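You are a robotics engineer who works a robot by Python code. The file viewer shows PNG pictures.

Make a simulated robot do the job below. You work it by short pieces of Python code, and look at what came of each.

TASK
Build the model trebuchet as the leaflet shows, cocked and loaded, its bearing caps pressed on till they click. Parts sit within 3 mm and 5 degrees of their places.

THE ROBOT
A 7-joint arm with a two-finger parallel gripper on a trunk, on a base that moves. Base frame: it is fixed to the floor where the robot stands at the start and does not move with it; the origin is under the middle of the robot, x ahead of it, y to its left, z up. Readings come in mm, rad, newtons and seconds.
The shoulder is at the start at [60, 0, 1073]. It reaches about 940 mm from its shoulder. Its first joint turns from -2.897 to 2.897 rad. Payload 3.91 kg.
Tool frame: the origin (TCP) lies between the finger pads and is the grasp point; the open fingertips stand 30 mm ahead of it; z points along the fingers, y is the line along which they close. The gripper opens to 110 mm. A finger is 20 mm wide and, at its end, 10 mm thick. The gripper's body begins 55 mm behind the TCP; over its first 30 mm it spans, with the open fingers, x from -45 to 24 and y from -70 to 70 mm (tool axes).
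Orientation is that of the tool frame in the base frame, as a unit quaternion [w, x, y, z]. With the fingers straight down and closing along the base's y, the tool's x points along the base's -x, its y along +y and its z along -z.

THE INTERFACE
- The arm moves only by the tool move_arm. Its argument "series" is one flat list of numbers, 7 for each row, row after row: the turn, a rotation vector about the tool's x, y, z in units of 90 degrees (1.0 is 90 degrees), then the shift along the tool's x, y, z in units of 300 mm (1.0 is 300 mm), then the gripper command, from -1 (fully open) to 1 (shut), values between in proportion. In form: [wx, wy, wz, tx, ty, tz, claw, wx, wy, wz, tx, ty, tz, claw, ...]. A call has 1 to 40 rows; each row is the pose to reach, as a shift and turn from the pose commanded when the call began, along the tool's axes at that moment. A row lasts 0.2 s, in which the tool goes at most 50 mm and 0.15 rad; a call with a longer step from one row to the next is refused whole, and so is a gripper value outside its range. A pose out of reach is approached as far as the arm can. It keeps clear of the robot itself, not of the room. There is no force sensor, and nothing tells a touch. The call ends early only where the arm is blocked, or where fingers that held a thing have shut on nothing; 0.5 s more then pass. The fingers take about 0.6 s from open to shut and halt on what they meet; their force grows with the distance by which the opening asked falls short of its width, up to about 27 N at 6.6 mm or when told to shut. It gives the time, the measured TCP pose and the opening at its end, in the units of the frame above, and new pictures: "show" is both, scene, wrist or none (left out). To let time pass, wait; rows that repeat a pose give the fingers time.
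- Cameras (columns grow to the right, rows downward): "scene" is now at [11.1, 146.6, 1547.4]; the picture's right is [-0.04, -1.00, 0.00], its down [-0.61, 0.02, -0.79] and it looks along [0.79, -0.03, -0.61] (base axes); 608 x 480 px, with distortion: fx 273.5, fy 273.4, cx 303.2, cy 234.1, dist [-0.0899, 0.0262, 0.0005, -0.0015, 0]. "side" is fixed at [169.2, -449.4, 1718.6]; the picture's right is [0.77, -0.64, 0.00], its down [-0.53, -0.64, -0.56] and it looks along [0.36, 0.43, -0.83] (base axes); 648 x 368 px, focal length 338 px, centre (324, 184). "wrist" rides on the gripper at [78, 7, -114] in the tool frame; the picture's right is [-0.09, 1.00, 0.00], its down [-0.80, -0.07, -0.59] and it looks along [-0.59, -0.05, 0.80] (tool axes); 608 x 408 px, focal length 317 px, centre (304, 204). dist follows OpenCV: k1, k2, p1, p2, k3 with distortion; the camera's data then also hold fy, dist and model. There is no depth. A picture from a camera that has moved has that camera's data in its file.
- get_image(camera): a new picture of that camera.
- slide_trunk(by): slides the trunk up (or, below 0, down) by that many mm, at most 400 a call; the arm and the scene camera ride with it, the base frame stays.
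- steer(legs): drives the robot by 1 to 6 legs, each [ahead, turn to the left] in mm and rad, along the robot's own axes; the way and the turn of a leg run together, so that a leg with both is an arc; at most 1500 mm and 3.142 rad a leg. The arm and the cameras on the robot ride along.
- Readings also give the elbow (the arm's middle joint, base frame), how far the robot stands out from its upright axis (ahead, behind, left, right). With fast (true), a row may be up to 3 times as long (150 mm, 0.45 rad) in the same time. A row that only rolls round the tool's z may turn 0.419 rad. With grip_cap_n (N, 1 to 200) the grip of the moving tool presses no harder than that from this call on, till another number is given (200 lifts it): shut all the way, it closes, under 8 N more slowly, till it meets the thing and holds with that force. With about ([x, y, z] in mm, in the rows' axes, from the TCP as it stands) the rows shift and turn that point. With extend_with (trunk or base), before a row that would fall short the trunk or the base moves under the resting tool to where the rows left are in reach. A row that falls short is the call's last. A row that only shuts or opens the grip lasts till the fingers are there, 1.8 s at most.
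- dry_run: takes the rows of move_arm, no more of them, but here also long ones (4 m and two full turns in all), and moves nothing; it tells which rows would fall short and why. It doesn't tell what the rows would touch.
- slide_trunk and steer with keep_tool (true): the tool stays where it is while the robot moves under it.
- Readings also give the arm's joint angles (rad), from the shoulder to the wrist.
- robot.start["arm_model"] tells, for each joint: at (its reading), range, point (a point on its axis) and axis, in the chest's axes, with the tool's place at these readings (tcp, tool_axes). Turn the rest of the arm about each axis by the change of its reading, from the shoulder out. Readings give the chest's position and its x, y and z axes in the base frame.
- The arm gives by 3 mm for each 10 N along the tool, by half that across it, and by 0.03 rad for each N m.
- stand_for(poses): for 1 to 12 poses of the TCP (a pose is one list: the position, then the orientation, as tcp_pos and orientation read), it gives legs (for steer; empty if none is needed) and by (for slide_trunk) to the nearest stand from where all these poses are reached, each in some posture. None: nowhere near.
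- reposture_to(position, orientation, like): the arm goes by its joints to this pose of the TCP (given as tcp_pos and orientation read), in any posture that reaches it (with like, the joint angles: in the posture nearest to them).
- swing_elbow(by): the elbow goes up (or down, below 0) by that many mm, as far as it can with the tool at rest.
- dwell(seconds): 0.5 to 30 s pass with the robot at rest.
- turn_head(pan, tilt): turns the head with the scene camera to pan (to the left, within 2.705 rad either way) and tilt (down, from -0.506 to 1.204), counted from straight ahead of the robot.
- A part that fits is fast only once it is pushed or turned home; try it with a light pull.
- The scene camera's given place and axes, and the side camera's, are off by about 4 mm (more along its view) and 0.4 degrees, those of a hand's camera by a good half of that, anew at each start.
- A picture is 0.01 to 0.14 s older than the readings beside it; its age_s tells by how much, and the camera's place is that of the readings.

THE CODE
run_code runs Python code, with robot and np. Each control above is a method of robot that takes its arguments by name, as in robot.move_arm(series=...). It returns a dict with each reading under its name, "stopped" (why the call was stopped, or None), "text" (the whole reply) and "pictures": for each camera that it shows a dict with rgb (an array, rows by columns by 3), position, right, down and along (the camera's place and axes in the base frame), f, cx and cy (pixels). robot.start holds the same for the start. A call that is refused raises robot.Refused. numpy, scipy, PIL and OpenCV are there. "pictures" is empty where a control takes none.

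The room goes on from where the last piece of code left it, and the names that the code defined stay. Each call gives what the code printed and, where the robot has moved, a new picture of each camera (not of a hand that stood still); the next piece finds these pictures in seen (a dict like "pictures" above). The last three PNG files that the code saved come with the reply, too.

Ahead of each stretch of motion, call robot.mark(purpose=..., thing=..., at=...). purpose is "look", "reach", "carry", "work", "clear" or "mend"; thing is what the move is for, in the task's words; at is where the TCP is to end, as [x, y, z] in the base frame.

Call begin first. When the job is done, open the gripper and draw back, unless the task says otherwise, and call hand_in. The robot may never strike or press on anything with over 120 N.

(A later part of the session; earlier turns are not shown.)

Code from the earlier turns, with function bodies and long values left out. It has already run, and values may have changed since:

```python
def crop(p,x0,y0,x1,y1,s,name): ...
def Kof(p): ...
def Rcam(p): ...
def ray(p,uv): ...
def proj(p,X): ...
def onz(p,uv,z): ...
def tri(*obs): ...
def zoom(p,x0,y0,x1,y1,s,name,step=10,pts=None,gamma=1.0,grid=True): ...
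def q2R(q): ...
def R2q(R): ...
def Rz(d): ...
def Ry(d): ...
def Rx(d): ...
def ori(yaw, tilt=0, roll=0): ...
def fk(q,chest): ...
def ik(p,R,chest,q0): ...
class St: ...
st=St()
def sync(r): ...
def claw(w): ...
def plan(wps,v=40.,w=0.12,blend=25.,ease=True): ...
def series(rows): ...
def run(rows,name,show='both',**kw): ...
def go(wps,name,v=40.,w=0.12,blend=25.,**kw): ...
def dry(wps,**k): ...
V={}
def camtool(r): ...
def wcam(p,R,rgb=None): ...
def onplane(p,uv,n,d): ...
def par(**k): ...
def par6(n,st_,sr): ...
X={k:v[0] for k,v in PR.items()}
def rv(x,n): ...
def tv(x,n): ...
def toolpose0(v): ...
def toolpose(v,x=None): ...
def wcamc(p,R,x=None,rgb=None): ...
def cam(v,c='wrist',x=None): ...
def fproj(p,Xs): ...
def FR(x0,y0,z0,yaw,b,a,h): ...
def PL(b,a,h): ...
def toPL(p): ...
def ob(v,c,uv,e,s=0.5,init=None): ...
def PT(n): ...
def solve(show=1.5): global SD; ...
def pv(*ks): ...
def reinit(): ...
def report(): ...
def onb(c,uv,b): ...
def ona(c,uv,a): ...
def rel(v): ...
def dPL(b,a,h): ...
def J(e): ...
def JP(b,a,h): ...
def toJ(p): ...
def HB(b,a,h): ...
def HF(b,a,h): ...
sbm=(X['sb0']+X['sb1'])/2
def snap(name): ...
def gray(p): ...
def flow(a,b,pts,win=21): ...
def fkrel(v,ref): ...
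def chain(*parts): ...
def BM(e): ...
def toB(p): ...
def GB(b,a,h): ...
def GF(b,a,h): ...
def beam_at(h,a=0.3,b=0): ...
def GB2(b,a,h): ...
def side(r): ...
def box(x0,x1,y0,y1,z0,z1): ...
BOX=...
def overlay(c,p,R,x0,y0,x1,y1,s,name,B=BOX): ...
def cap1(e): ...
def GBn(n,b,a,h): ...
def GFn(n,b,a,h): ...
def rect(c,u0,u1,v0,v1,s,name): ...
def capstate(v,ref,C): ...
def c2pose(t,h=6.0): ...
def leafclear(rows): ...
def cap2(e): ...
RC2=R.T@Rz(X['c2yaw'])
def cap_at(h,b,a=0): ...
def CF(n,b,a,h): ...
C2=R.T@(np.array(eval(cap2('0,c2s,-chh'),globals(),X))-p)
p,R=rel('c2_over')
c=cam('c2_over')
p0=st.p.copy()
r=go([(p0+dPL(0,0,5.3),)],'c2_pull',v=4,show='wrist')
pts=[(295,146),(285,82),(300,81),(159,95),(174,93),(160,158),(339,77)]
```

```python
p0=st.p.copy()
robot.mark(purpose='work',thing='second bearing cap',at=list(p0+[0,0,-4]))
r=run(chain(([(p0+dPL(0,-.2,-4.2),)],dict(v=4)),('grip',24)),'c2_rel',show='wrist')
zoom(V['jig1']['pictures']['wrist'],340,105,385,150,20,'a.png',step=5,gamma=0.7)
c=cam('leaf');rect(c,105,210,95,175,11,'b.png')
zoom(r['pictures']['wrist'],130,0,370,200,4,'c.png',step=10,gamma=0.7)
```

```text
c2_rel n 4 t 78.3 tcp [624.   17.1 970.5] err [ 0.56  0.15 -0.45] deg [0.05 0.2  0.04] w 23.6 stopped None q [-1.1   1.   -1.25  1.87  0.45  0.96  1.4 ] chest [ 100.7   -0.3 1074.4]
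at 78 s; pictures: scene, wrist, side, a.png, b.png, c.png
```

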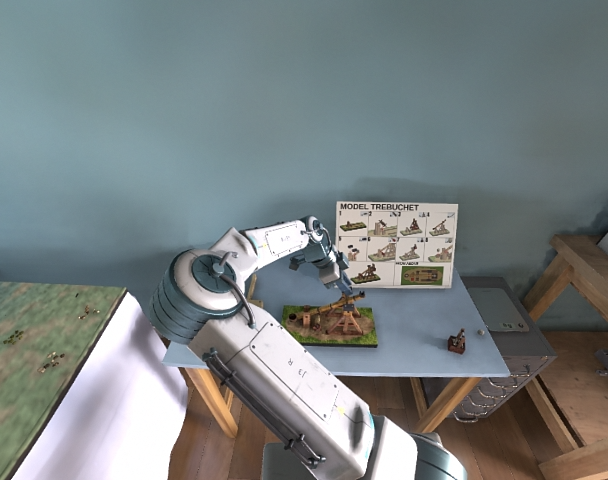

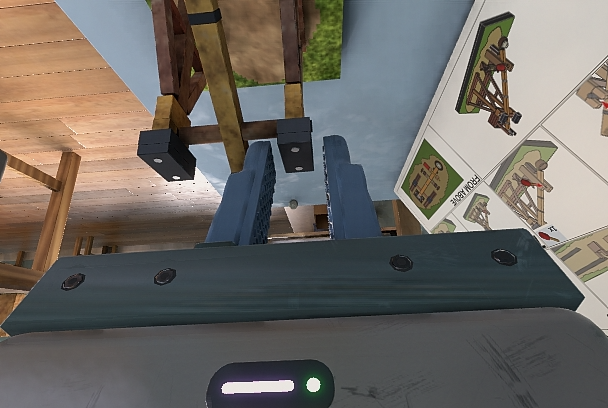

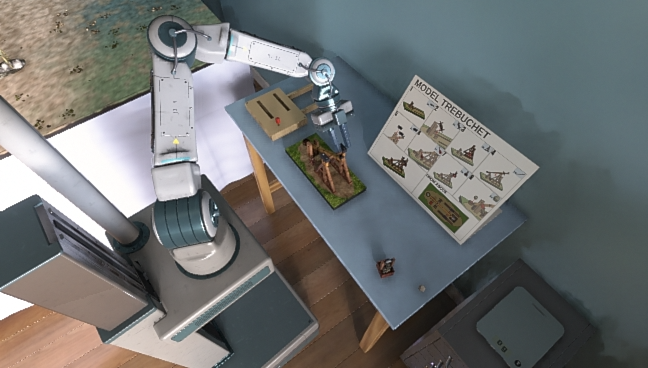

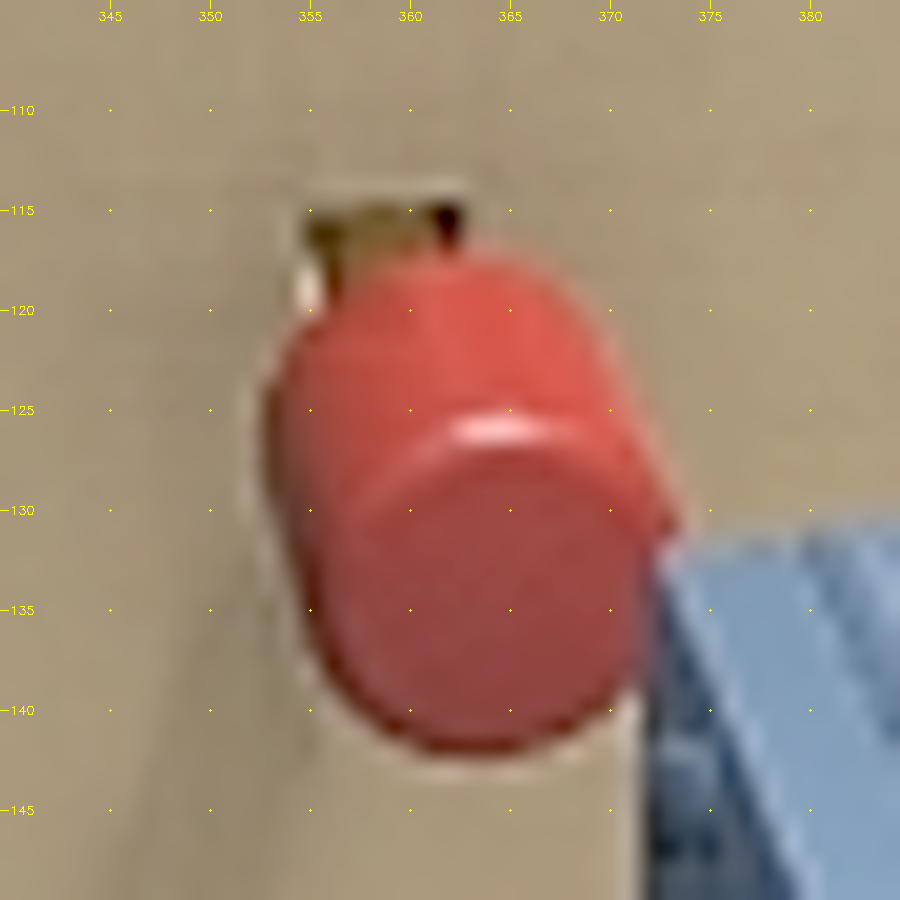

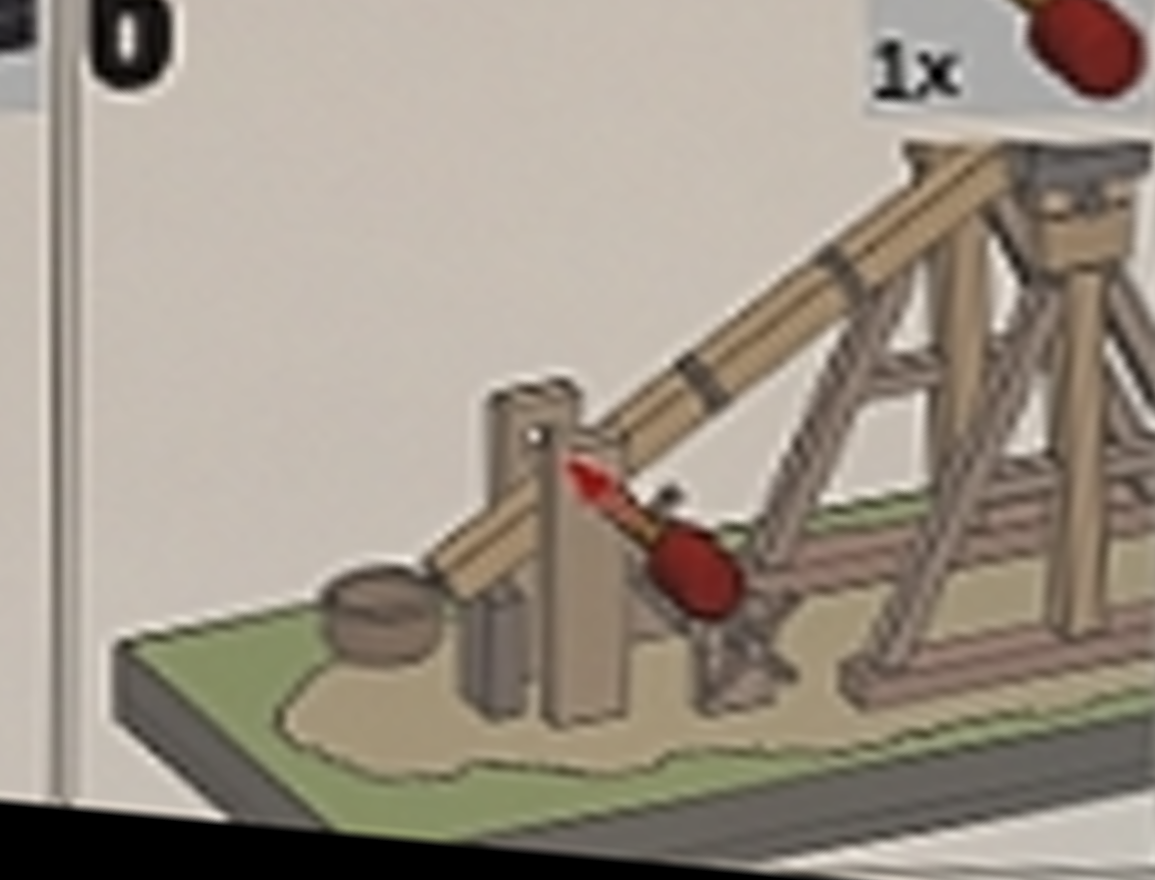

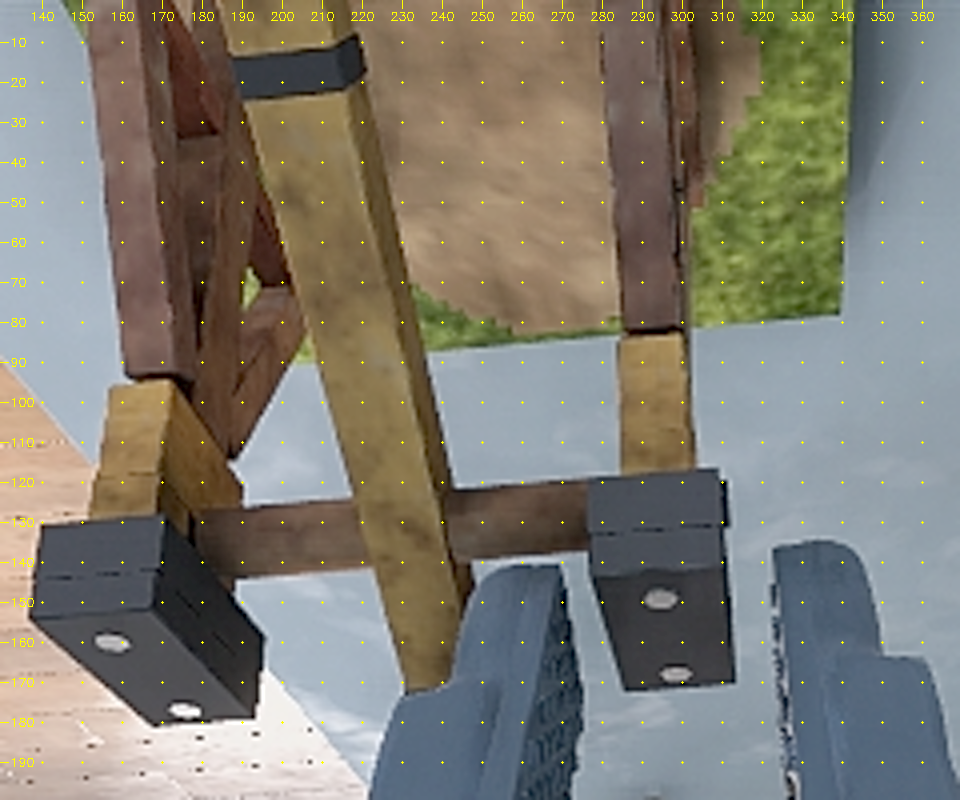

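```python
c=cam('jig1');h1=onz(c,(354.5,115.3),X['jz']);h2=onz(c,(362.8,114.6),X['jz']);wdt=np.linalg.norm(h1-h2);hc=(h1+h2)/2+Rz(X['jyaw'])@[0,wdt/2,0];print(hc,wdt,toJ(hc))
for z in (842,846,850,862,866,870): print(z,fproj(c,[hc[0],hc[1],z]))
print(tri((c,(364.3,133.8)),(cam('start','scene'),(248.8,293.7)),(cam('start','side'),(277,118.3))))
# obstacle cloud
def cloud():
    P_=[]
    for b in (-38,-24,24,38):
        for a in (-14,14): P_.append(PL(b,a,130))
    for s in np.linspace(-55,190,25): P_.append(PL(0,s*.862,119-s*.508))
    P_+= [PL(0,-47,155),PL(0,-33,155)]
    for b in (-17,17):
        for a in (103,121): P_.append(PL(b,a,67))
    return np.array(P_)
BOX['fing']=box(-10,10,-32,32,-55,30)
def segd(P_,a,b):
    t=np.clip((P_-a)@(b-a)/((b-a)@(b-a)),0,1);return np.linalg.norm(P_-a-t[:,None]*(b-a),axis=1).min()
def check(rows,q=None,verbose=True):
    q=np.array(st.r['joint angles'] if q is None else q);ch=np.array(st.r['chest position']);C=cloud()
    for p,R,w in rows:
        q,e=ik(p,R,ch,q);_,_,pts=fk(q,ch);L=(C-p)@R;d={}
        for k,b in BOX.items(): d[k]=int(np.linalg.norm(np.maximum(0,np.maximum(b.min(0)-L,L-b.max(0))),axis=1).min())
        d['fore']=int(segd(C,pts[4],pts[5])-55);d['upper']=int(segd(C,pts[1],pts[3])-75)
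        low=min((p+b@R.T)[:,2].min() for b in BOX.values())
        if verbose: print(p.round(),q,round(e,1),'elbow',pts[3].round(),d,'low',int(low),'leaf',int(leafclear([(p,R,w)])))
    return q
K=np.array([hc[0],hc[1],856.]);KT=np.array([-4.6,0,24])
op=ori(-40,-62);g=K-op@KT;p0=st.p.copy()
wps=[(p0+[0,12,48],None,26),((630,190,985),ori(-70,-15),36),(g-op[:,2]*35+[0,0,18],op,40)]
rows=plan(wps,v=40,w=0.14,blend=30);q=check(rows+[(g,op,30)]);dry(wps+[(g,op)])
```

```text
[584.31 299.35 830.04] 7.49558686851775 [-34.77 -96.69   0.  ]
842 [[360.42 124.02]]
846 [[361.07 125.8 ]]
850 [[361.73 127.63]]
862 [[363.82 133.39]]
866 [[364.55 135.4 ]]
870 [[365.3  137.46]]
(array([584.32, 299.27, 864.06]), [0.43, 0.88, 0.49])
[623.  21. 986.] [-1.12  0.98 -1.28  1.86  0.43  0.99  1.41] 0.0 elbow [ 334.  274. 1276.] {'body': 85, 'grey': 115, 'cam': 131, 'wrist': 180, 'fing': 9, 'fore': 181, 'upper': 317} low 955 leaf 162
[ 624.   28. 1007.] [-1.14  0.96 -1.31  1.84  0.4   1.04  1.42] 0.0 elbow [ 325.  273. 1284.] {'body': 106, 'grey': 136, 'cam': 153, 'wrist': 201, 'fing': 26, 'fore': 203, 'upper': 321} low 976 leaf 172
[ 624.   48. 1014.] [-1.14  0.88 -1.28  1.83  0.43  1.06  1.36] 0.0 elbow [ 318.  258. 1308.] {'body': 123, 'grey': 153, 'cam': 178, 'wrist': 218, 'fing': 39, 'fore': 219, 'upper': 325} low 982 leaf 176
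[ 625.   73. 1010.] [-1.13  0.82 -1.23  1.82  0.48  1.06  1.3 ] 0.0 elbow [ 316.  244. 1324.] {'body': 125, 'grey': 154, 'cam': 195, 'wrist': 216, 'fing': 47, 'fore': 225, 'upper': 327} low 976 leaf 175
[ 626.   97. 1005.] [-1.1   0.77 -1.16  1.82  0.54  1.06  1.23] 0.0 elbow [ 316.  229. 1337.] {'body': 125, 'grey': 154, 'cam': 208, 'wrist': 211, 'fing': 64, 'fore': 227, 'upper': 328} low 971 leaf 173
[ 627.  120. 1000.] [-1.06  0.73 -1.09  1.81  0.61  1.07  1.16] 0.0 elbow [ 320.  215. 1347.] {'body': 121, 'grey': 150, 'cam': 215, 'wrist': 204, 'fing': 75, 'fore': 226, 'upper': 329} low 967 leaf 170
[628. 143. 995.] [-1.01  0.7  -1.01  1.81  0.69  1.08  1.07] 0.0 elbow [ 326.  203. 1353.] {'body': 117, 'grey': 143, 'cam': 221, 'wrist': 194, 'fing': 78, 'fore': 222, 'upper': 328} low 963 leaf 168
[629. 165. 990.] [-0.95  0.68 -0.94  1.8   0.77  1.1   0.98] 0.0 elbow [ 334.  191. 1356.] {'body': 115, 'grey': 137, 'cam': 225, 'wrist': 183, 'fing': 76, 'fore': 215, 'upper': 326} low 958 leaf 162
[629. 182. 984.] [-0.89  0.68 -0.86  1.79  0.85  1.12  0.87] 0.0 elbow [ 345.  181. 1356.] {'body': 111, 'grey': 128, 'cam': 224, 'wrist': 168, 'fing': 77, 'fore': 203, 'upper': 323} low 952 leaf 155
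[629. 198. 975.] [-0.81  0.71 -0.79  1.74  0.91  1.21  0.79] 0.0 elbow [ 364.  176. 1345.] {'body': 111, 'grey': 122, 'cam': 220, 'wrist': 153, 'fing': 80, 'fore': 190, 'upper': 316} low 942 leaf 147
[628. 211. 963.] [-0.74  0.76 -0.71  1.7   0.95  1.3   0.72] 0.0 elbow [ 385.  172. 1331.] {'body': 105, 'grey': 113, 'cam': 211, 'wrist': 133, 'fing': 83, 'fore': 173, 'upper': 307} low 930 leaf 144
[627. 222. 952.] [-0.68  0.81 -0.65  1.64  0.99  1.39  0.65] 0.0 elbow [ 405.  167. 1315.] {'body': 88, 'grey': 106, 'cam': 202, 'wrist': 113, 'fing': 88, 'fore': 158, 'upper': 295} low 920 leaf 125
[626. 233. 941.] [-0.62  0.87 -0.58  1.58  1.01  1.48  0.59] 0.0 elbow [ 426.  163. 1296.] {'body': 70, 'grey': 92, 'cam': 191, 'wrist': 100, 'fing': 87, 'fore': 144, 'upper': 280} low 910 leaf 101
[625. 244. 930.] [-0.57  0.93 -0.52  1.51  1.03  1.57  0.54] 0.0 elbow [ 445.  158. 1274.] {'body': 53, 'grey': 72, 'cam': 180, 'wrist': 95, 'fing': 87, 'fore': 135, 'upper': 262} low 901 leaf 97
[624. 254. 919.] [-0.52  1.   -0.46  1.43  1.04  1.66  0.5 ] 0.0 elbow [ 463.  154. 1250.] {'body': 42, 'grey': 54, 'cam': 169, 'wrist': 103, 'fing': 87, 'fore': 131, 'upper': 242} low 892 leaf 107
[623. 263. 910.] [-0.49  1.07 -0.42  1.36  1.05  1.73  0.47] 0.0 elbow [ 476.  151. 1228.] {'body': 42, 'grey': 47, 'cam': 161, 'wrist': 99, 'fing': 86, 'fore': 129, 'upper': 224} low 885 leaf 78
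[623. 267. 906.] [-0.48  1.1  -0.4   1.32  1.06  1.77  0.46] 0.0 elbow [ 482.  149. 1216.] {'body': 44, 'grey': 46, 'cam': 158, 'wrist': 96, 'fing': 85, 'fore': 128, 'upper': 214} low 882 leaf 64
[599. 287. 871.] [-0.52  1.13 -0.38  1.38  1.08  1.69  0.42] 0.0 elbow [ 479.  165. 1206.] {'body': 24, 'grey': 35, 'cam': 143, 'wrist': 63, 'fing': 73, 'fore': 94, 'upper': 213} low 848 leaf 69
every row is in reach
at 78 s; pictures: scene, wrist, side
```

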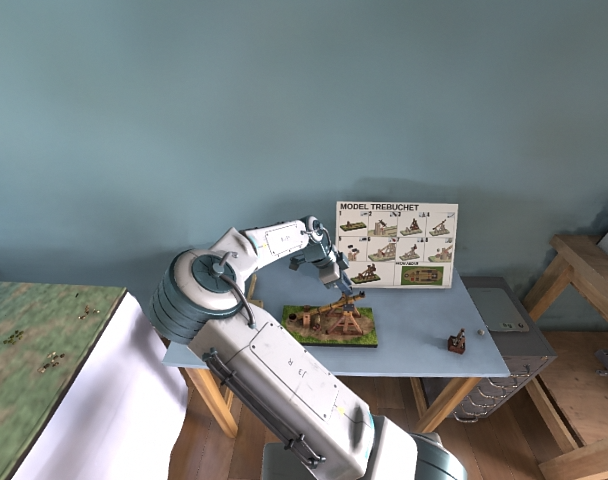

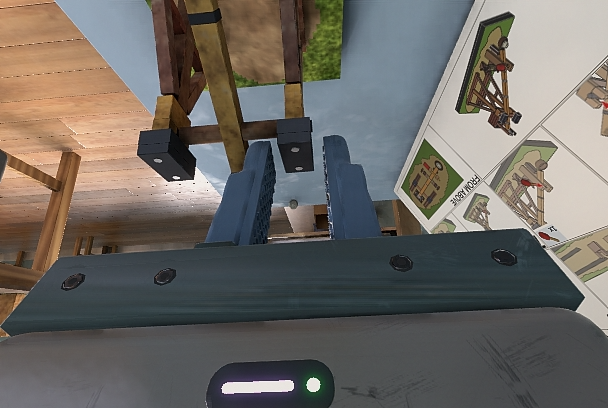

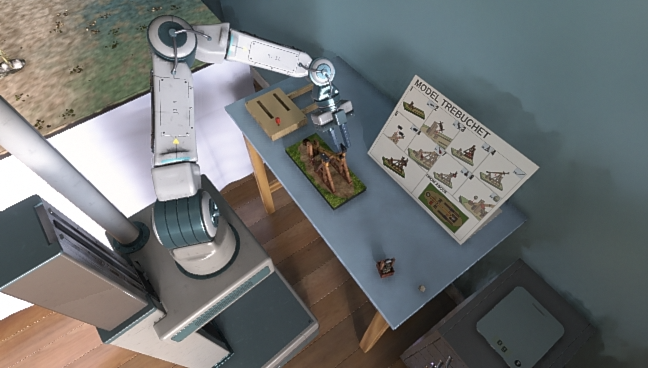

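```python
K=np.array([584.3,299.3,854.7]);KT=np.array([-4.3,0,24])
op=ori(-34,-61);g=K-op@KT
wps=[(p0+[0,12,48],None,26),((630,195,985),ori(-66,-15),36),(g-op[:,2]*26+[0,0,14],op,40)]
rows=plan(wps,v=40,w=0.14,blend=30);q=check(rows[:-3],verbose=False);q=check(rows[-3:]+[(g,op,30)],q)
for phi in (0,10,20):
    oi=Rz(X['pyaw'])@Rx(-phi)@ori(0,29)
    ah=(X['a0']+X['a1'])/2
    e0=PL(-17-9.5-48,ah,57)-oi@KT;e1=PL(-17-9.5,ah,57)-oi@KT
    w2=[(g,op,30),(g+[0,0,45],op,30),(np.array([540,215,945.]),ori(-18,-15),30),(e0+[0,8,25],oi,30),(e0,oi,30),(e1,oi,30)]
    print(phi);check(w2,q)
    print(robot.dry_run(series=series(rows+w2))['text'])
```

```text
[621. 262. 912.] [-0.54  1.03 -0.45  1.37  0.99  1.68  0.48] 0.0 elbow [ 465.  162. 1239.] {'body': 47, 'grey': 57, 'cam': 171, 'wrist': 110, 'fing': 86, 'fore': 145, 'upper': 237} low 884 leaf 93
[619. 271. 902.] [-0.51  1.1  -0.41  1.29  1.    1.76  0.45] 0.0 elbow [ 477.  160. 1216.] {'body': 51, 'grey': 55, 'cam': 164, 'wrist': 105, 'fing': 86, 'fore': 136, 'upper': 218} low 877 leaf 63
[619. 276. 897.] [-0.5   1.14 -0.39  1.25  1.    1.79  0.44] 0.0 elbow [ 483.  158. 1203.] {'body': 54, 'grey': 57, 'cam': 161, 'wrist': 104, 'fing': 85, 'fore': 131, 'upper': 208} low 873 leaf 67
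[600. 289. 870.] [-0.53  1.15 -0.37  1.3   1.02  1.73  0.41] 0.0 elbow [ 480.  170. 1196.] {'body': 31, 'grey': 47, 'cam': 149, 'wrist': 80, 'fing': 77, 'fore': 107, 'upper': 208} low 846 leaf 79
0
[600. 289. 870.] [-0.53  1.15 -0.37  1.3   1.02  1.73  0.41] 0.0 elbow [ 480.  170. 1196.] {'body': 31, 'grey': 47, 'cam': 149, 'wrist': 80, 'fing': 77, 'fore': 107, 'upper': 208} low 846 leaf 79
[600. 289. 915.] [-0.54  1.07 -0.39  1.33  1.    1.77  0.45] 0.0 elbow [ 469.  167. 1227.] {'body': 64, 'grey': 62, 'cam': 179, 'wrist': 96, 'fing': 106, 'fore': 136, 'upper': 230} low 891 leaf 79
[540. 215. 945.] [-0.92  0.6  -0.63  1.93  0.59  1.02  0.26] 0.0 elbow [ 323.  178. 1371.] {'body': 100, 'grey': 124, 'cam': 206, 'wrist': 163, 'fing': 78, 'fore': 205, 'upper': 330} low 913 leaf 232
[511. 136. 921.] [-1.12  0.38 -0.65  2.54  0.46 -0.14  0.16] 0.0 elbow [ 256.  143. 1416.] {'body': 69, 'grey': 94, 'cam': 185, 'wrist': 156, 'fing': 51, 'fore': 183, 'upper': 336} low 889 leaf 246
[511. 128. 896.] [-0.95  0.44 -0.49  2.55  0.36 -0.24  0.25] 0.0 elbow [ 287.  145. 1404.] {'body': 53, 'grey': 74, 'cam': 178, 'wrist': 133, 'fing': 51, 'fore': 164, 'upper': 335} low 864 leaf 233
[558. 125. 896.] [-0.82  0.48 -0.45  2.43  0.3  -0.18  0.24] 0.0 elbow [ 314.  140. 1395.] {'body': 33, 'grey': 49, 'cam': 138, 'wrist': 111, 'fing': 7, 'fore': 134, 'upper': 332} low 864 leaf 191
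every row is in reach
10
[600. 289. 870.] [-0.53  1.15 -0.37  1.3   1.02  1.73  0.41] 0.0 elbow [ 480.  170. 1196.] {'body': 31, 'grey': 47, 'cam': 149, 'wrist': 80, 'fing': 77, 'fore': 107, 'upper': 208} low 846 leaf 79
[600. 289. 915.] [-0.54  1.07 -0.39  1.33  1.    1.77  0.45] 0.0 elbow [ 469.  167. 1227.] {'body': 64, 'grey': 62, 'cam': 179, 'wrist': 96, 'fing': 106, 'fore': 136, 'upper': 230} low 891 leaf 79
[540. 215. 945.] [-0.92  0.6  -0.63  1.93  0.59  1.02  0.26] 0.0 elbow [ 323.  178. 1371.] {'body': 100, 'grey': 124, 'cam': 206, 'wrist': 163, 'fing': 78, 'fore': 205, 'upper': 330} low 913 leaf 232
[511. 140. 921.] [-1.48  0.57 -0.98  2.48  0.5   0.03  0.19] 0.0 elbow [ 213.  219. 1383.] {'body': 85, 'grey': 111, 'cam': 192, 'wrist': 175, 'fing': 51, 'fore': 199, 'upper': 336} low 884 leaf 243
[511. 132. 896.] [-1.33  0.59 -0.82  2.49  0.48 -0.07  0.2 ] 0.0 elbow [ 244.  219. 1376.] {'body': 67, 'grey': 90, 'cam': 185, 'wrist': 152, 'fing': 50, 'fore': 180, 'upper': 336} low 859 leaf 230
[559. 128. 896.] [-1.18  0.62 -0.77  2.37  0.44 -0.03  0.17] 0.0 elbow [ 278.  214. 1368.] {'body': 50, 'grey': 69, 'cam': 142, 'wrist': 130, 'fing': 6, 'fore': 152, 'upper': 335} low 859 leaf 188
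every row is in reach
20
[600. 289. 870.] [-0.53  1.15 -0.37  1.3   1.02  1.73  0.41] 0.0 elbow [ 480.  170. 1196.] {'body': 31, 'grey': 47, 'cam': 149, 'wrist': 80, 'fing': 77, 'fore': 107, 'upper': 208} low 846 leaf 79
[600. 289. 915.] [-0.54  1.07 -0.39  1.33  1.    1.77  0.45] 0.0 elbow [ 469.  167. 1227.] {'body': 64, 'grey': 62, 'cam': 179, 'wrist': 96, 'fing': 106, 'fore': 136, 'upper': 230} low 891 leaf 79
[540. 215. 945.] [-0.92  0.6  -0.63  1.93  0.59  1.02  0.26] 0.0 elbow [ 323.  178. 1371.] {'body': 100, 'grey': 124, 'cam': 206, 'wrist': 163, 'fing': 78, 'fore': 205, 'upper': 330} low 913 leaf 232
[511. 143. 920.] [-1.64  0.77 -1.12  2.41  0.46  0.2   0.26] 0.0 elbow [ 176.  277. 1337.] {'body': 102, 'grey': 128, 'cam': 197, 'wrist': 192, 'fing': 51, 'fore': 214, 'upper': 336} low 879 leaf 240
[511. 135. 895.] [-1.54  0.78 -1.01  2.43  0.48  0.1   0.26] 0.0 elbow [ 200.  281. 1329.] {'body': 84, 'grey': 108, 'cam': 185, 'wrist': 170, 'fing': 50, 'fore': 196, 'upper': 336} low 854 leaf 228
[559. 131. 895.] [-1.4   0.8  -0.97  2.31  0.45  0.13  0.21] 0.0 elbow [ 241.  278. 1323.] {'body': 66, 'grey': 87, 'cam': 141, 'wrist': 149, 'fing': 5, 'fore': 168, 'upper': 336} low 854 leaf 186
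every row is in reach
at 78 s; pictures: scene, wrist, side
```

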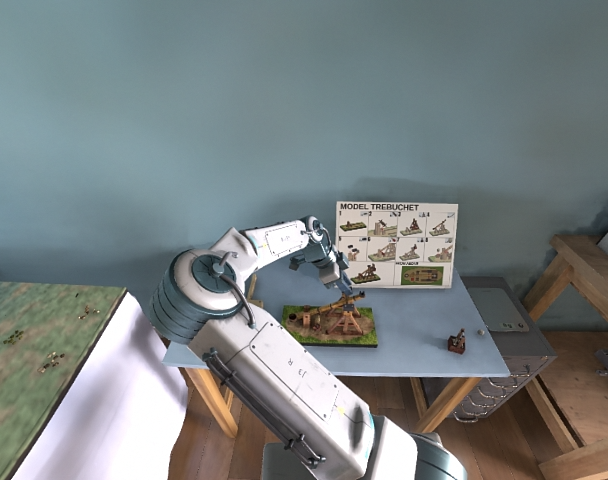

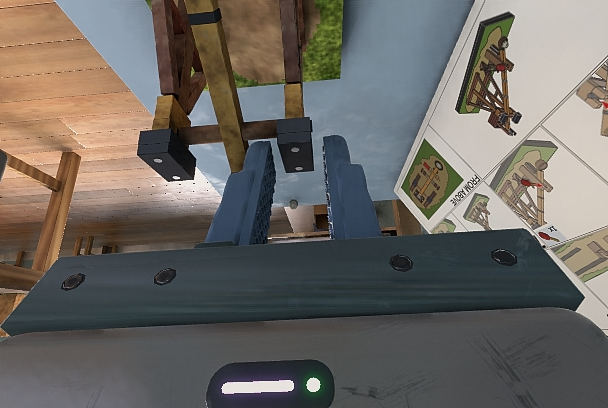

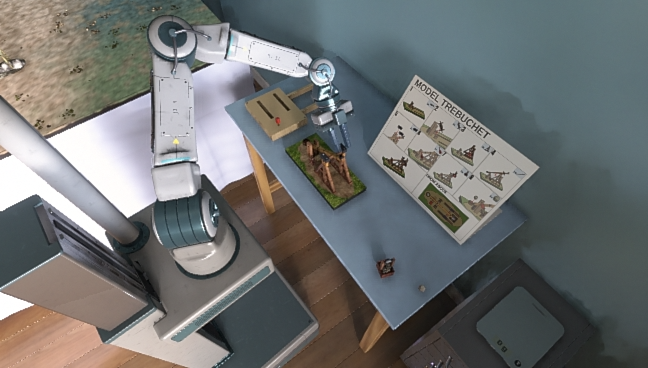

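```python
op=ori(-34,-64);g=K-op@KT
wps=[(p0+[0,12,48],None,26),((630,195,985),ori(-66,-15),36),(g-op[:,2]*26+[0,0,12],op,38)]
rows=plan(wps,v=40,w=0.14,blend=30);q=check(rows,verbose=False);check([(g,op,30)],q)
robot.mark(purpose='reach',thing='red pin',at=list(g))
r=run(rows,'pin_pre')
zoom(r['pictures']['wrist'],230,90,370,220,8,'a.png',step=10,gamma=0.7,pts=fproj(cam('pin_pre'),[[584.3,299.3,z] for z in (830,845,864)]))
```

```text
[601. 288. 869.] [-0.51  1.18 -0.36  1.28  1.03  1.77  0.41] 0.0 elbow [ 486.  165. 1187.] {'body': 29, 'grey': 44, 'cam': 145, 'wrist': 79, 'fing': 75, 'fore': 102, 'upper': 198} low 846 leaf 77
pin_pre n 17 t 82.2 tcp [619.  275.6 893.7] err [-0.99  0.38  1.22] deg [-0.11 -0.04  0.04] w 38.5 stopped None q [-0.45  1.16 -0.34  1.22  0.99  1.82  0.46] chest [ 100.6   -0.4 1073.9]
at 82 s; pictures: scene, wrist, side, a.png
```

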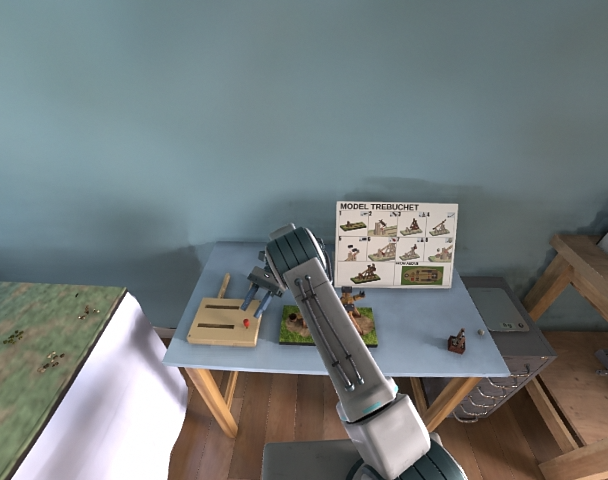

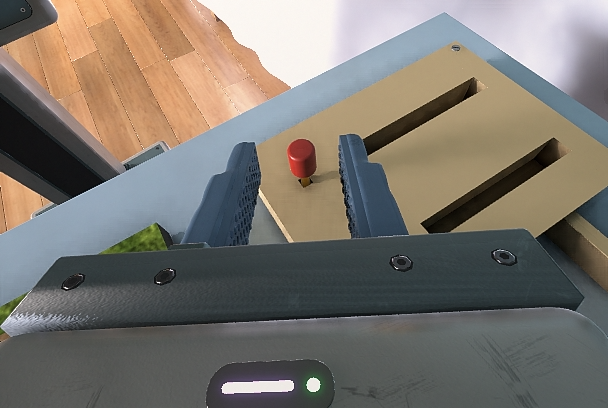

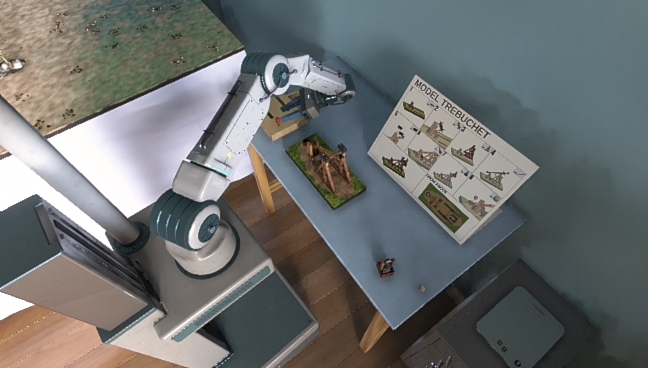

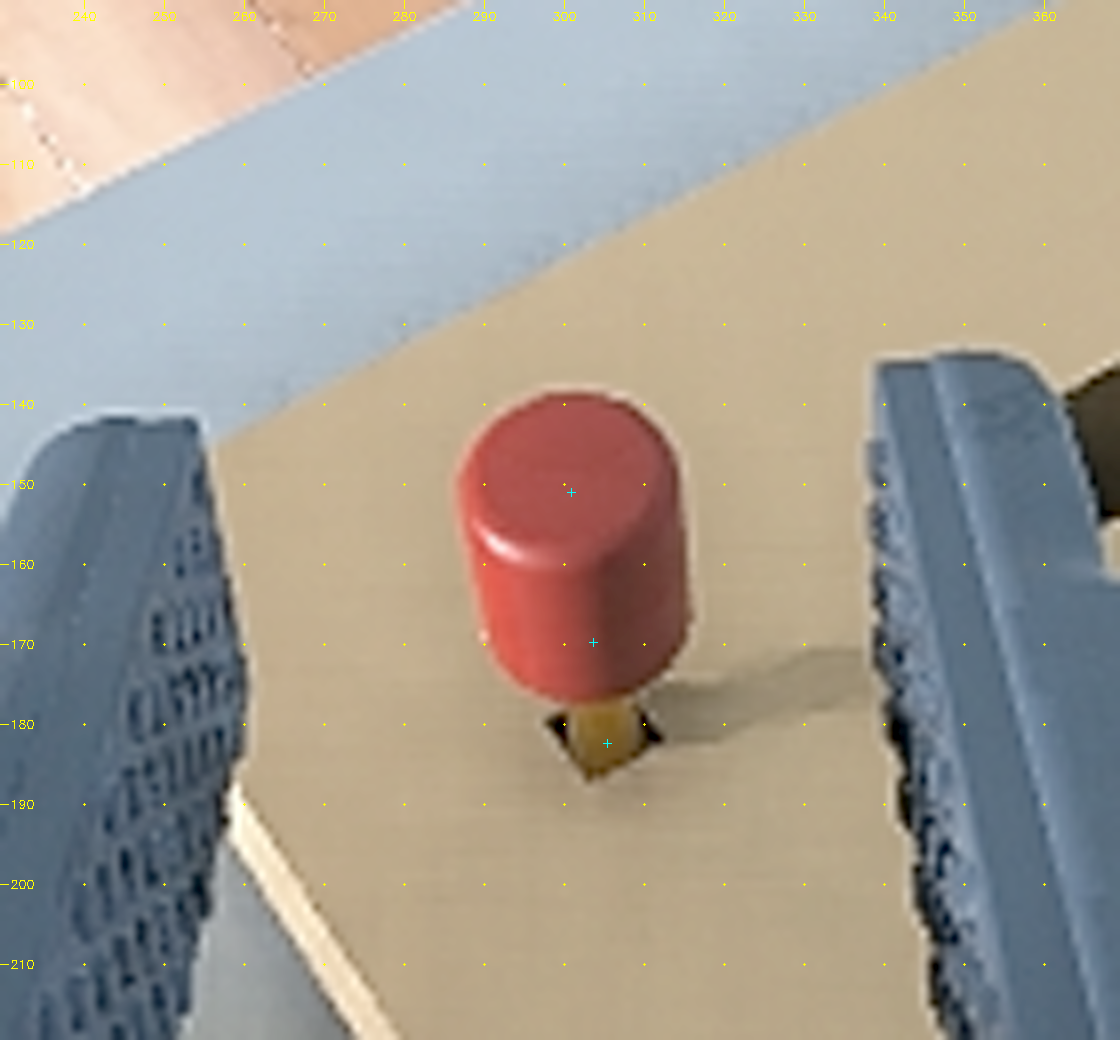

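```python
K=np.array([584.3,299.3,855.0]);g=K-op@KT
robot.mark(purpose='reach',thing='red pin',at=list(g))
r=run(chain(([(g+[.3,0,0],op,28)],dict(v=12)),('grip',0)),'pin_grip')
zoom(r['pictures']['wrist'],230,100,370,230,8,'a.png',step=10,gamma=0.7,pts=fproj(cam('pin_grip'),[[584.3,299.3,z] for z in (830,846,864)]))
zoom(r['pictures']['wrist'],360,0,608,240,5,'b.png',step=10,gamma=0.9,pts=fproj(cam('pin_grip'),[JP(b,a,0) for b in (X['js0'],X['js1'],-X['js0'],-X['js1']) for a in (-X['jsl'],X['jsl'])]))
```

```text
pin_grip n 6 t 83.9 tcp [599.4 288.1 868.8] err [-1.52 -0.19 -0.59] deg [-0.08 -0.05 -0.12] w 14.7 stopped None q [-0.48  1.17 -0.32  1.28  1.    1.76  0.43] chest [ 100.7   -0.4 1073.9]
at 84 s; pictures: scene, wrist, side, a.png, b.png
```

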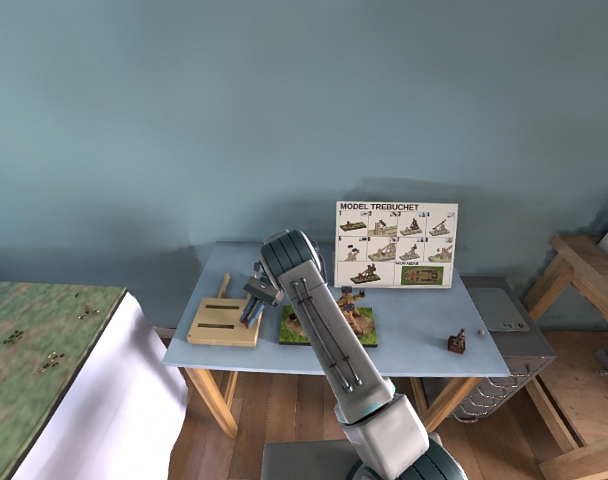

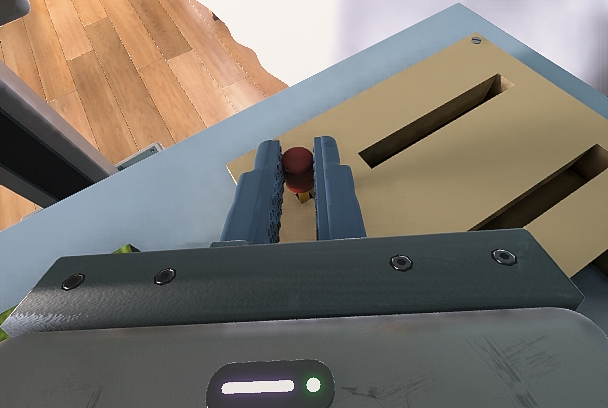

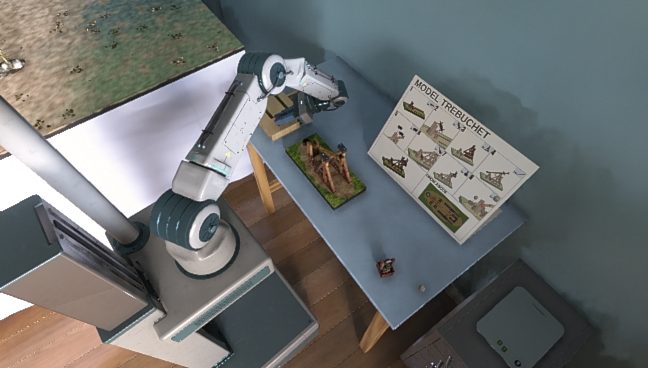

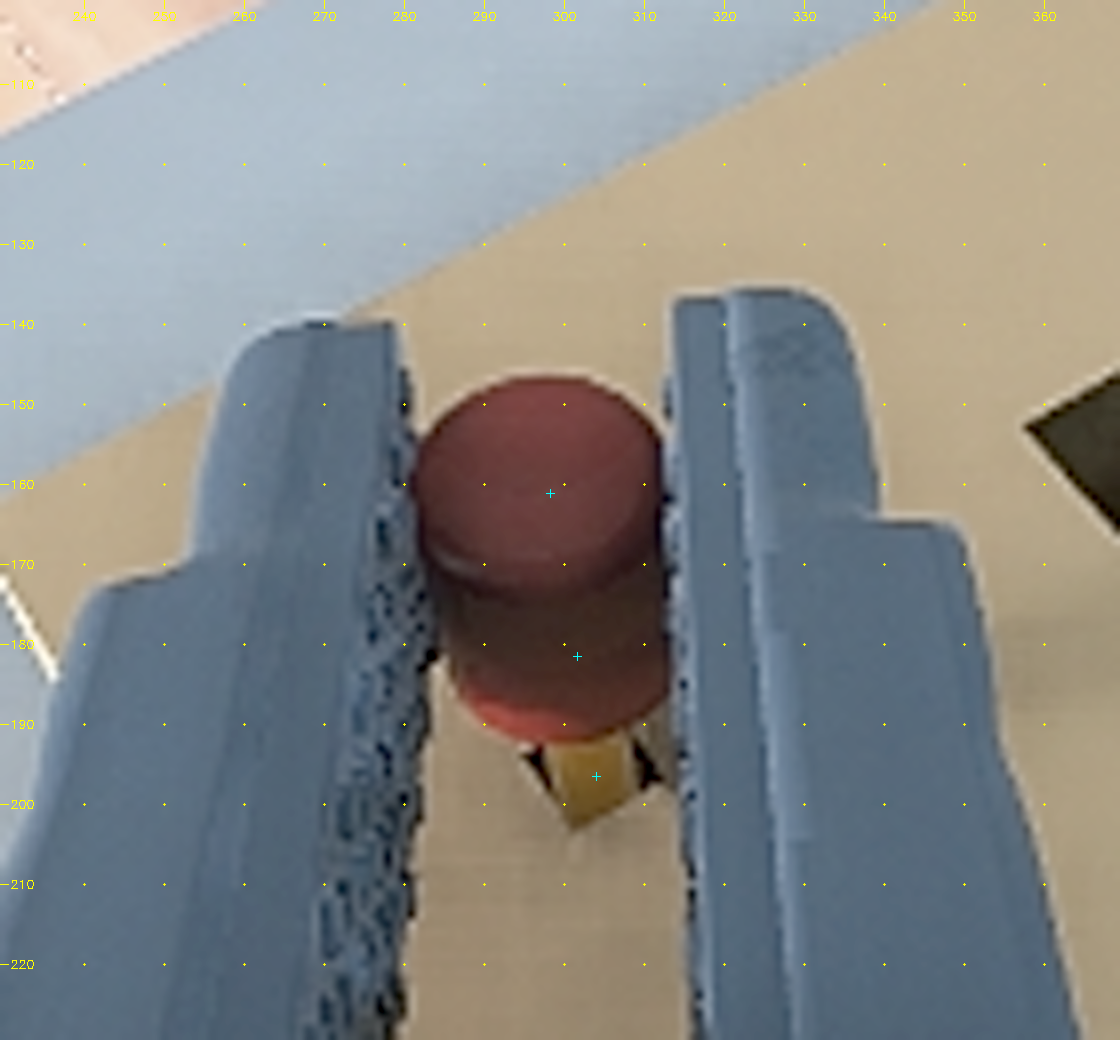

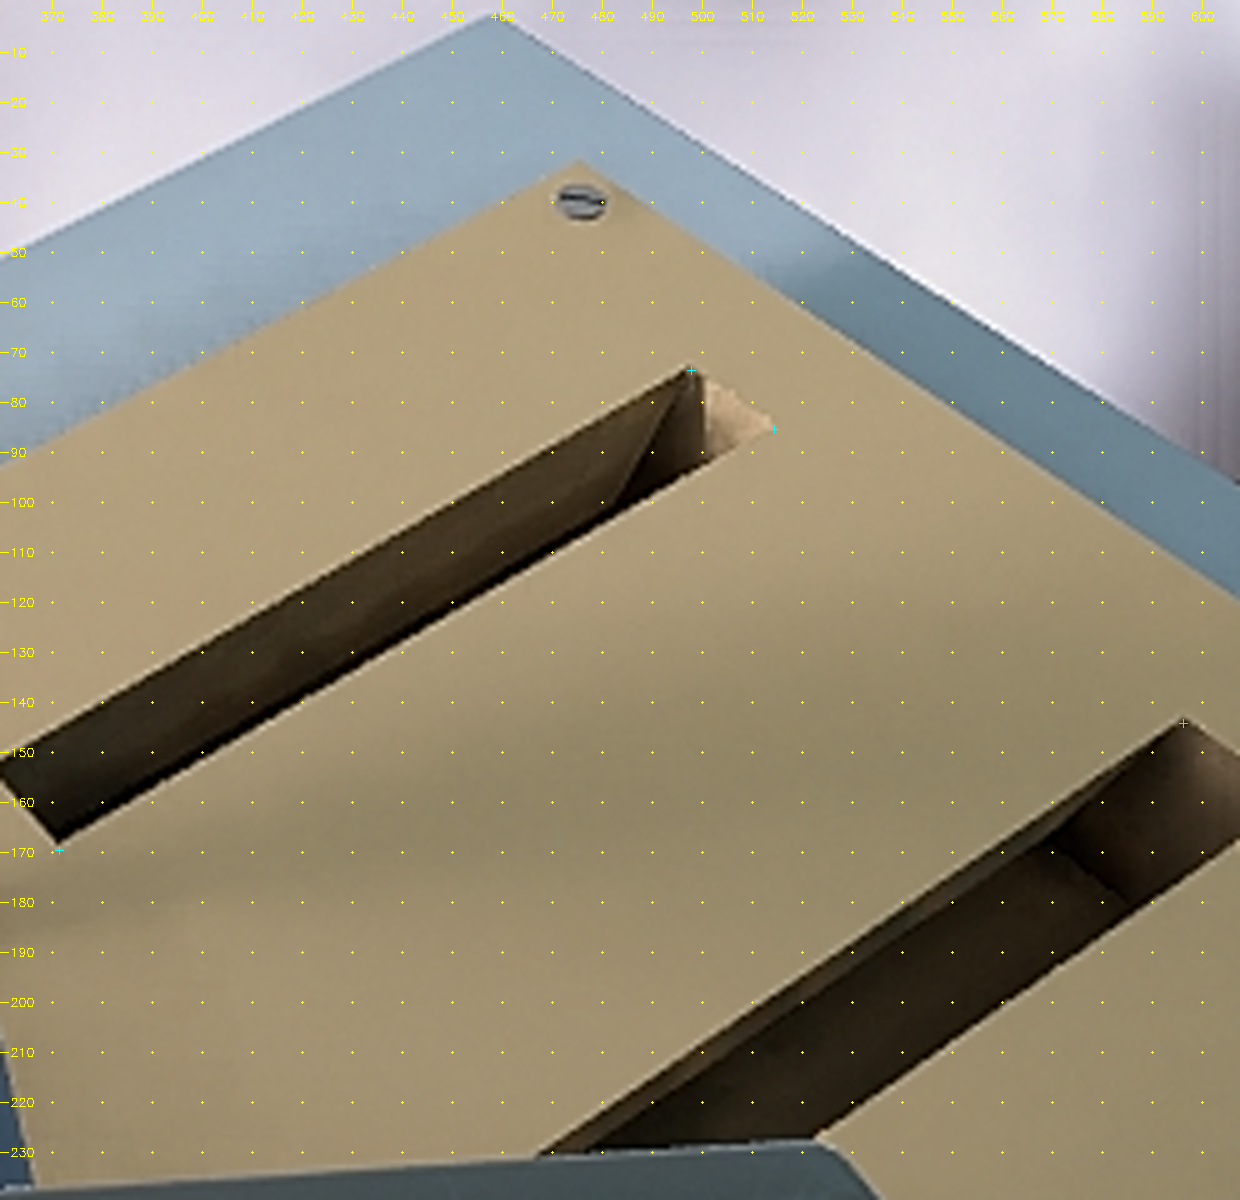

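```python
par(nb=-34.8,na=-96.7,nw=3.75)
for uv,e in [((357.3,152.8),J('-js1,-jsl,0')),((371.3,168.7),J('-js0,-jsl,0')),((497.8,72.5),J('-js1,jsl,0')),((596.5,142.8),J('js0,jsl,0')),((475.5,31.3),J('jF,jL,0')),((294.6,193.8),J('nb-nw,na-nw,0')),((301.3,203.6),J('nb+nw,na-nw,0')),((312.8,197.3),J('nb+nw,na+nw,0'))]: ob('pin_grip','wrist',uv,e)
for uv,e in [((297.3,179.7),J('nb-nw,na-nw,0')),((303.2,187.3),J('nb+nw,na-nw,0')),((312.8,182),J('nb+nw,na+nw,0'))]: ob('pin_pre','wrist',uv,e)
for uv,e in [((354.5,115.3),J('nb+nw,na-nw,0')),((362.8,114.6),J('nb-nw,na-nw,0'))]: ob('jig1','wrist',uv,e)
ob('jig1','wrist',(364.3,134),'ktop',init=864);ob('pin_pre','wrist',(300.7,149.3),'ktop');ob('start','scene',(248.8,293.7),'ktop');ob('start','side',(277,118.3),'ktop')
solve(3);pv('nb na nw jz hz a0 a1 pb1');print(toJ(PT('ktop')));p,R=rel('pin_grip')
ct=cam('tool');H=R.T@(JP(X['nb'],X['na'],0)-p);D=R.T@[0,0,-1.];print('hole in tool',H,'dir',D,'knob top in tool',R.T@(PT('ktop')-p),fproj(ct,R.T@(PT('ktop')-p)))
D[1]=0;D/=np.linalg.norm(D);KF=H-D*16;KF[1]=0   # knob's front face centre in the tool
th_=90-np.degrees(np.arctan2(-D[0],D[2]));print(th_,KF)
oi=Rz(X['pyaw'])@Rx(-25)@ori(0,th_);ah=(X['a0']+X['a1'])/2;print(Rz(-X['pyaw'])@oi@D)
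def pin_at(gap,a=0,h=0): return PL(-17-gap,ah+a,X['hz']+h)-oi@KF
p0=st.p.copy()
wps=[(p0+[0,0,32],),(p0+[0,0,62],),((538,215,948),Rx(-12)@ori(-18,-18)),(pin_at(54,3,16),oi),(pin_at(50),oi)]
rows=chain((wps[:1],dict(v=16,ease=False)),(wps[1:],dict(v=38,w=0.14,blend=22)))
check(rows[::2]+rows[-1:]);print(robot.dry_run(series=series(rows))['text'])
```

```text
res winch_pre wrist FR(c2x,c2y,pz-th+chh,c2yaw,cl,-cw_,0) [ 0.71 -1.33]
res jig1 wrist FR(bx,by,bz,byaw,-bw,bd2+bdw,-bh) [ 0.31 -1.79]
cost 154.51563036104727 nobs 998
nb=-34.92±0.25; na=-96.85±0.34; nw=3.66±0.09; jz=830.52±0.64; hz=56.89±0.23; a0=103.46±0.25; a1=121.11±0.31; pb1=17.02±0.10
[-34.9  -96.79  33.81]
pin_grip true [599.19 288.47 869.29] minus cmd [-1.73  0.18 -0.1 ] rot [-0.05 -0.04 -0.14] plate [-14.27 278.75  49.07]
hole in tool [-26.69   0.47  33.65] dir [-0.9   0.    0.44] knob top in tool [ 3.68  0.52 18.81] [[297.95 160.07]]
26.058253553596593 [-12.32   0.    26.62]
[ 1. -0. -0.]
[601. 288. 885.] [-0.49  1.14 -0.32  1.29  1.    1.77  0.44] 0.0 elbow [ 484.  158. 1200.] {'body': 38, 'grey': 53, 'cam': 155, 'wrist': 84, 'fing': 84, 'fore': 112, 'upper': 205} low 863 leaf 77
[601. 288. 916.] [-0.49  1.08 -0.33  1.31  0.99  1.79  0.47] 0.0 elbow [ 477.  156. 1221.] {'body': 62, 'grey': 60, 'cam': 175, 'wrist': 94, 'fing': 105, 'fore': 133, 'upper': 220} low 894 leaf 77
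[589. 275. 934.] [-0.57  0.97 -0.4   1.41  0.88  1.7   0.43] 0.0 elbow [ 449.  167. 1260.] {'body': 69, 'grey': 76, 'cam': 195, 'wrist': 118, 'fing': 113, 'fore': 158, 'upper': 255} low 907 leaf 107
[570. 253. 939.] [-0.7   0.84 -0.49  1.56  0.72  1.51  0.39] 0.0 elbow [ 407.  182. 1301.] {'body': 79, 'grey': 97, 'cam': 203, 'wrist': 146, 'fing': 102, 'fore': 181, 'upper': 290} low 907 leaf 167
[552. 232. 944.] [-0.85  0.73 -0.58  1.72  0.57  1.3   0.4 ] 0.0 elbow [ 360.  194. 1335.] {'body': 98, 'grey': 125, 'cam': 210, 'wrist': 169, 'fing': 88, 'fore': 204, 'upper': 316} low 908 leaf 228
[537. 209. 944.] [-1.02  0.65 -0.68  1.88  0.41  1.08  0.45] 0.0 elbow [ 314.  204. 1358.] {'body': 113, 'grey': 142, 'cam': 211, 'wrist': 191, 'fing': 75, 'fore': 219, 'upper': 330} low 906 leaf 236
[526. 185. 933.] [-1.2   0.62 -0.78  2.04  0.27  0.81  0.49] 0.0 elbow [ 274.  215. 1369.] {'body': 114, 'grey': 137, 'cam': 202, 'wrist': 196, 'fing': 62, 'fore': 216, 'upper': 335} low 895 leaf 242
[516. 161. 921.] [-1.41  0.65 -0.92  2.22  0.15  0.53  0.55] 0.0 elbow [ 231.  241. 1362.] {'body': 107, 'grey': 131, 'cam': 195, 'wrist': 193, 'fing': 55, 'fore': 211, 'upper': 335} low 880 leaf 240
[509. 139. 904.] [-1.57  0.78 -1.02  2.37  0.12  0.26  0.59] 0.0 elbow [ 194.  282. 1329.] {'body': 97, 'grey': 122, 'cam': 190, 'wrist': 186, 'fing': 53, 'fore': 204, 'upper': 335} low 862 leaf 234
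[511. 136. 894.] [-1.54  0.8  -0.99  2.37  0.12  0.23  0.59] 0.0 elbow [ 202.  286. 1323.] {'body': 90, 'grey': 114, 'cam': 184, 'wrist': 177, 'fing': 51, 'fore': 195, 'upper': 335} low 851 leaf 227
every row is in reach
at 84 s; pictures: scene, wrist, side
```

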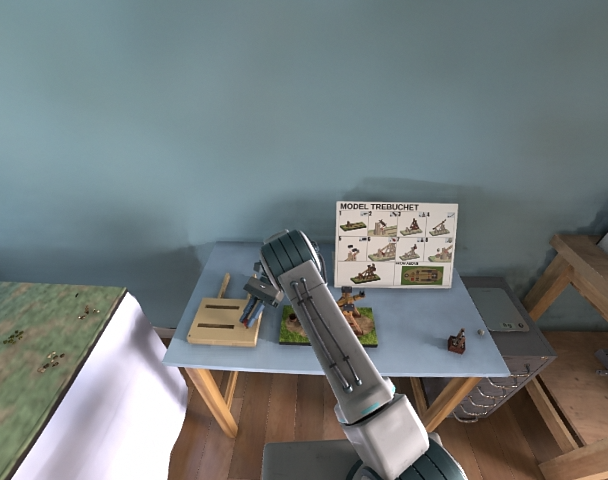

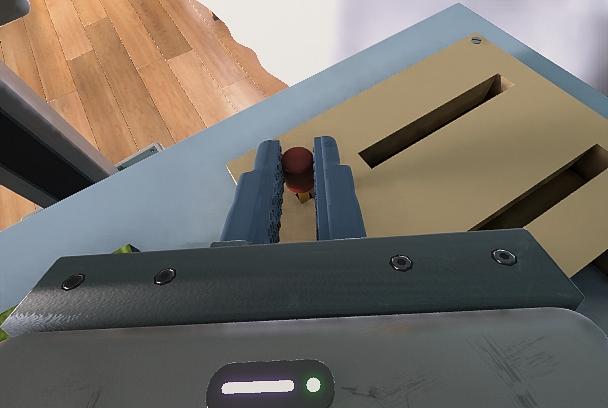

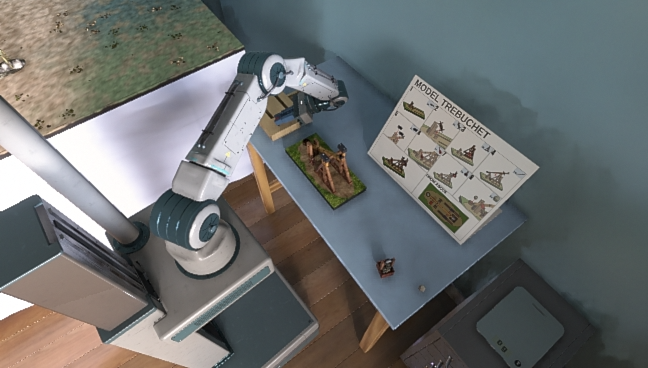

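```python
robot.mark(purpose='carry',thing='red pin',at=list(pin_at(0)))
r=run(rows,'pin_front')
c=cam('pin_front');ct=cam('tool')
pts=np.r_[fproj(ct,[KF+D*s for s in (0,20,30,35,40)]),fproj(c,[PL(-17,ah+a,X['hz']+h) for a in (-3.3,3.3) for h in (-3.3,3.3)]+[PL(-17,a,h) for a in (X['a0'],X['a1']) for h in (0,X['ph'])])]
zoom(r['pictures']['wrist'],255,140,355,250,11,'a.png',step=5,gamma=0.7,pts=pts)
zoom(r['pictures']['wrist'],100,0,400,250,4,'b.png',step=10,gamma=0.8)
zoom(side(r),270,115,350,185,12,'c.png',step=5,gamma=0.7)
```

```text
pin_front n 18 t 88.0 tcp [510.4 136.9 894.1] err [-0.99  0.61  0.22] deg [-0.07  0.21  0.04] w 14.6 stopped None q [-1.51  0.78 -0.97  2.37  0.02  0.23  0.68] chest [  99.3    0.7 1073. ]
at 88 s; pictures: scene, wrist, side, a.png, b.png, c.png
```

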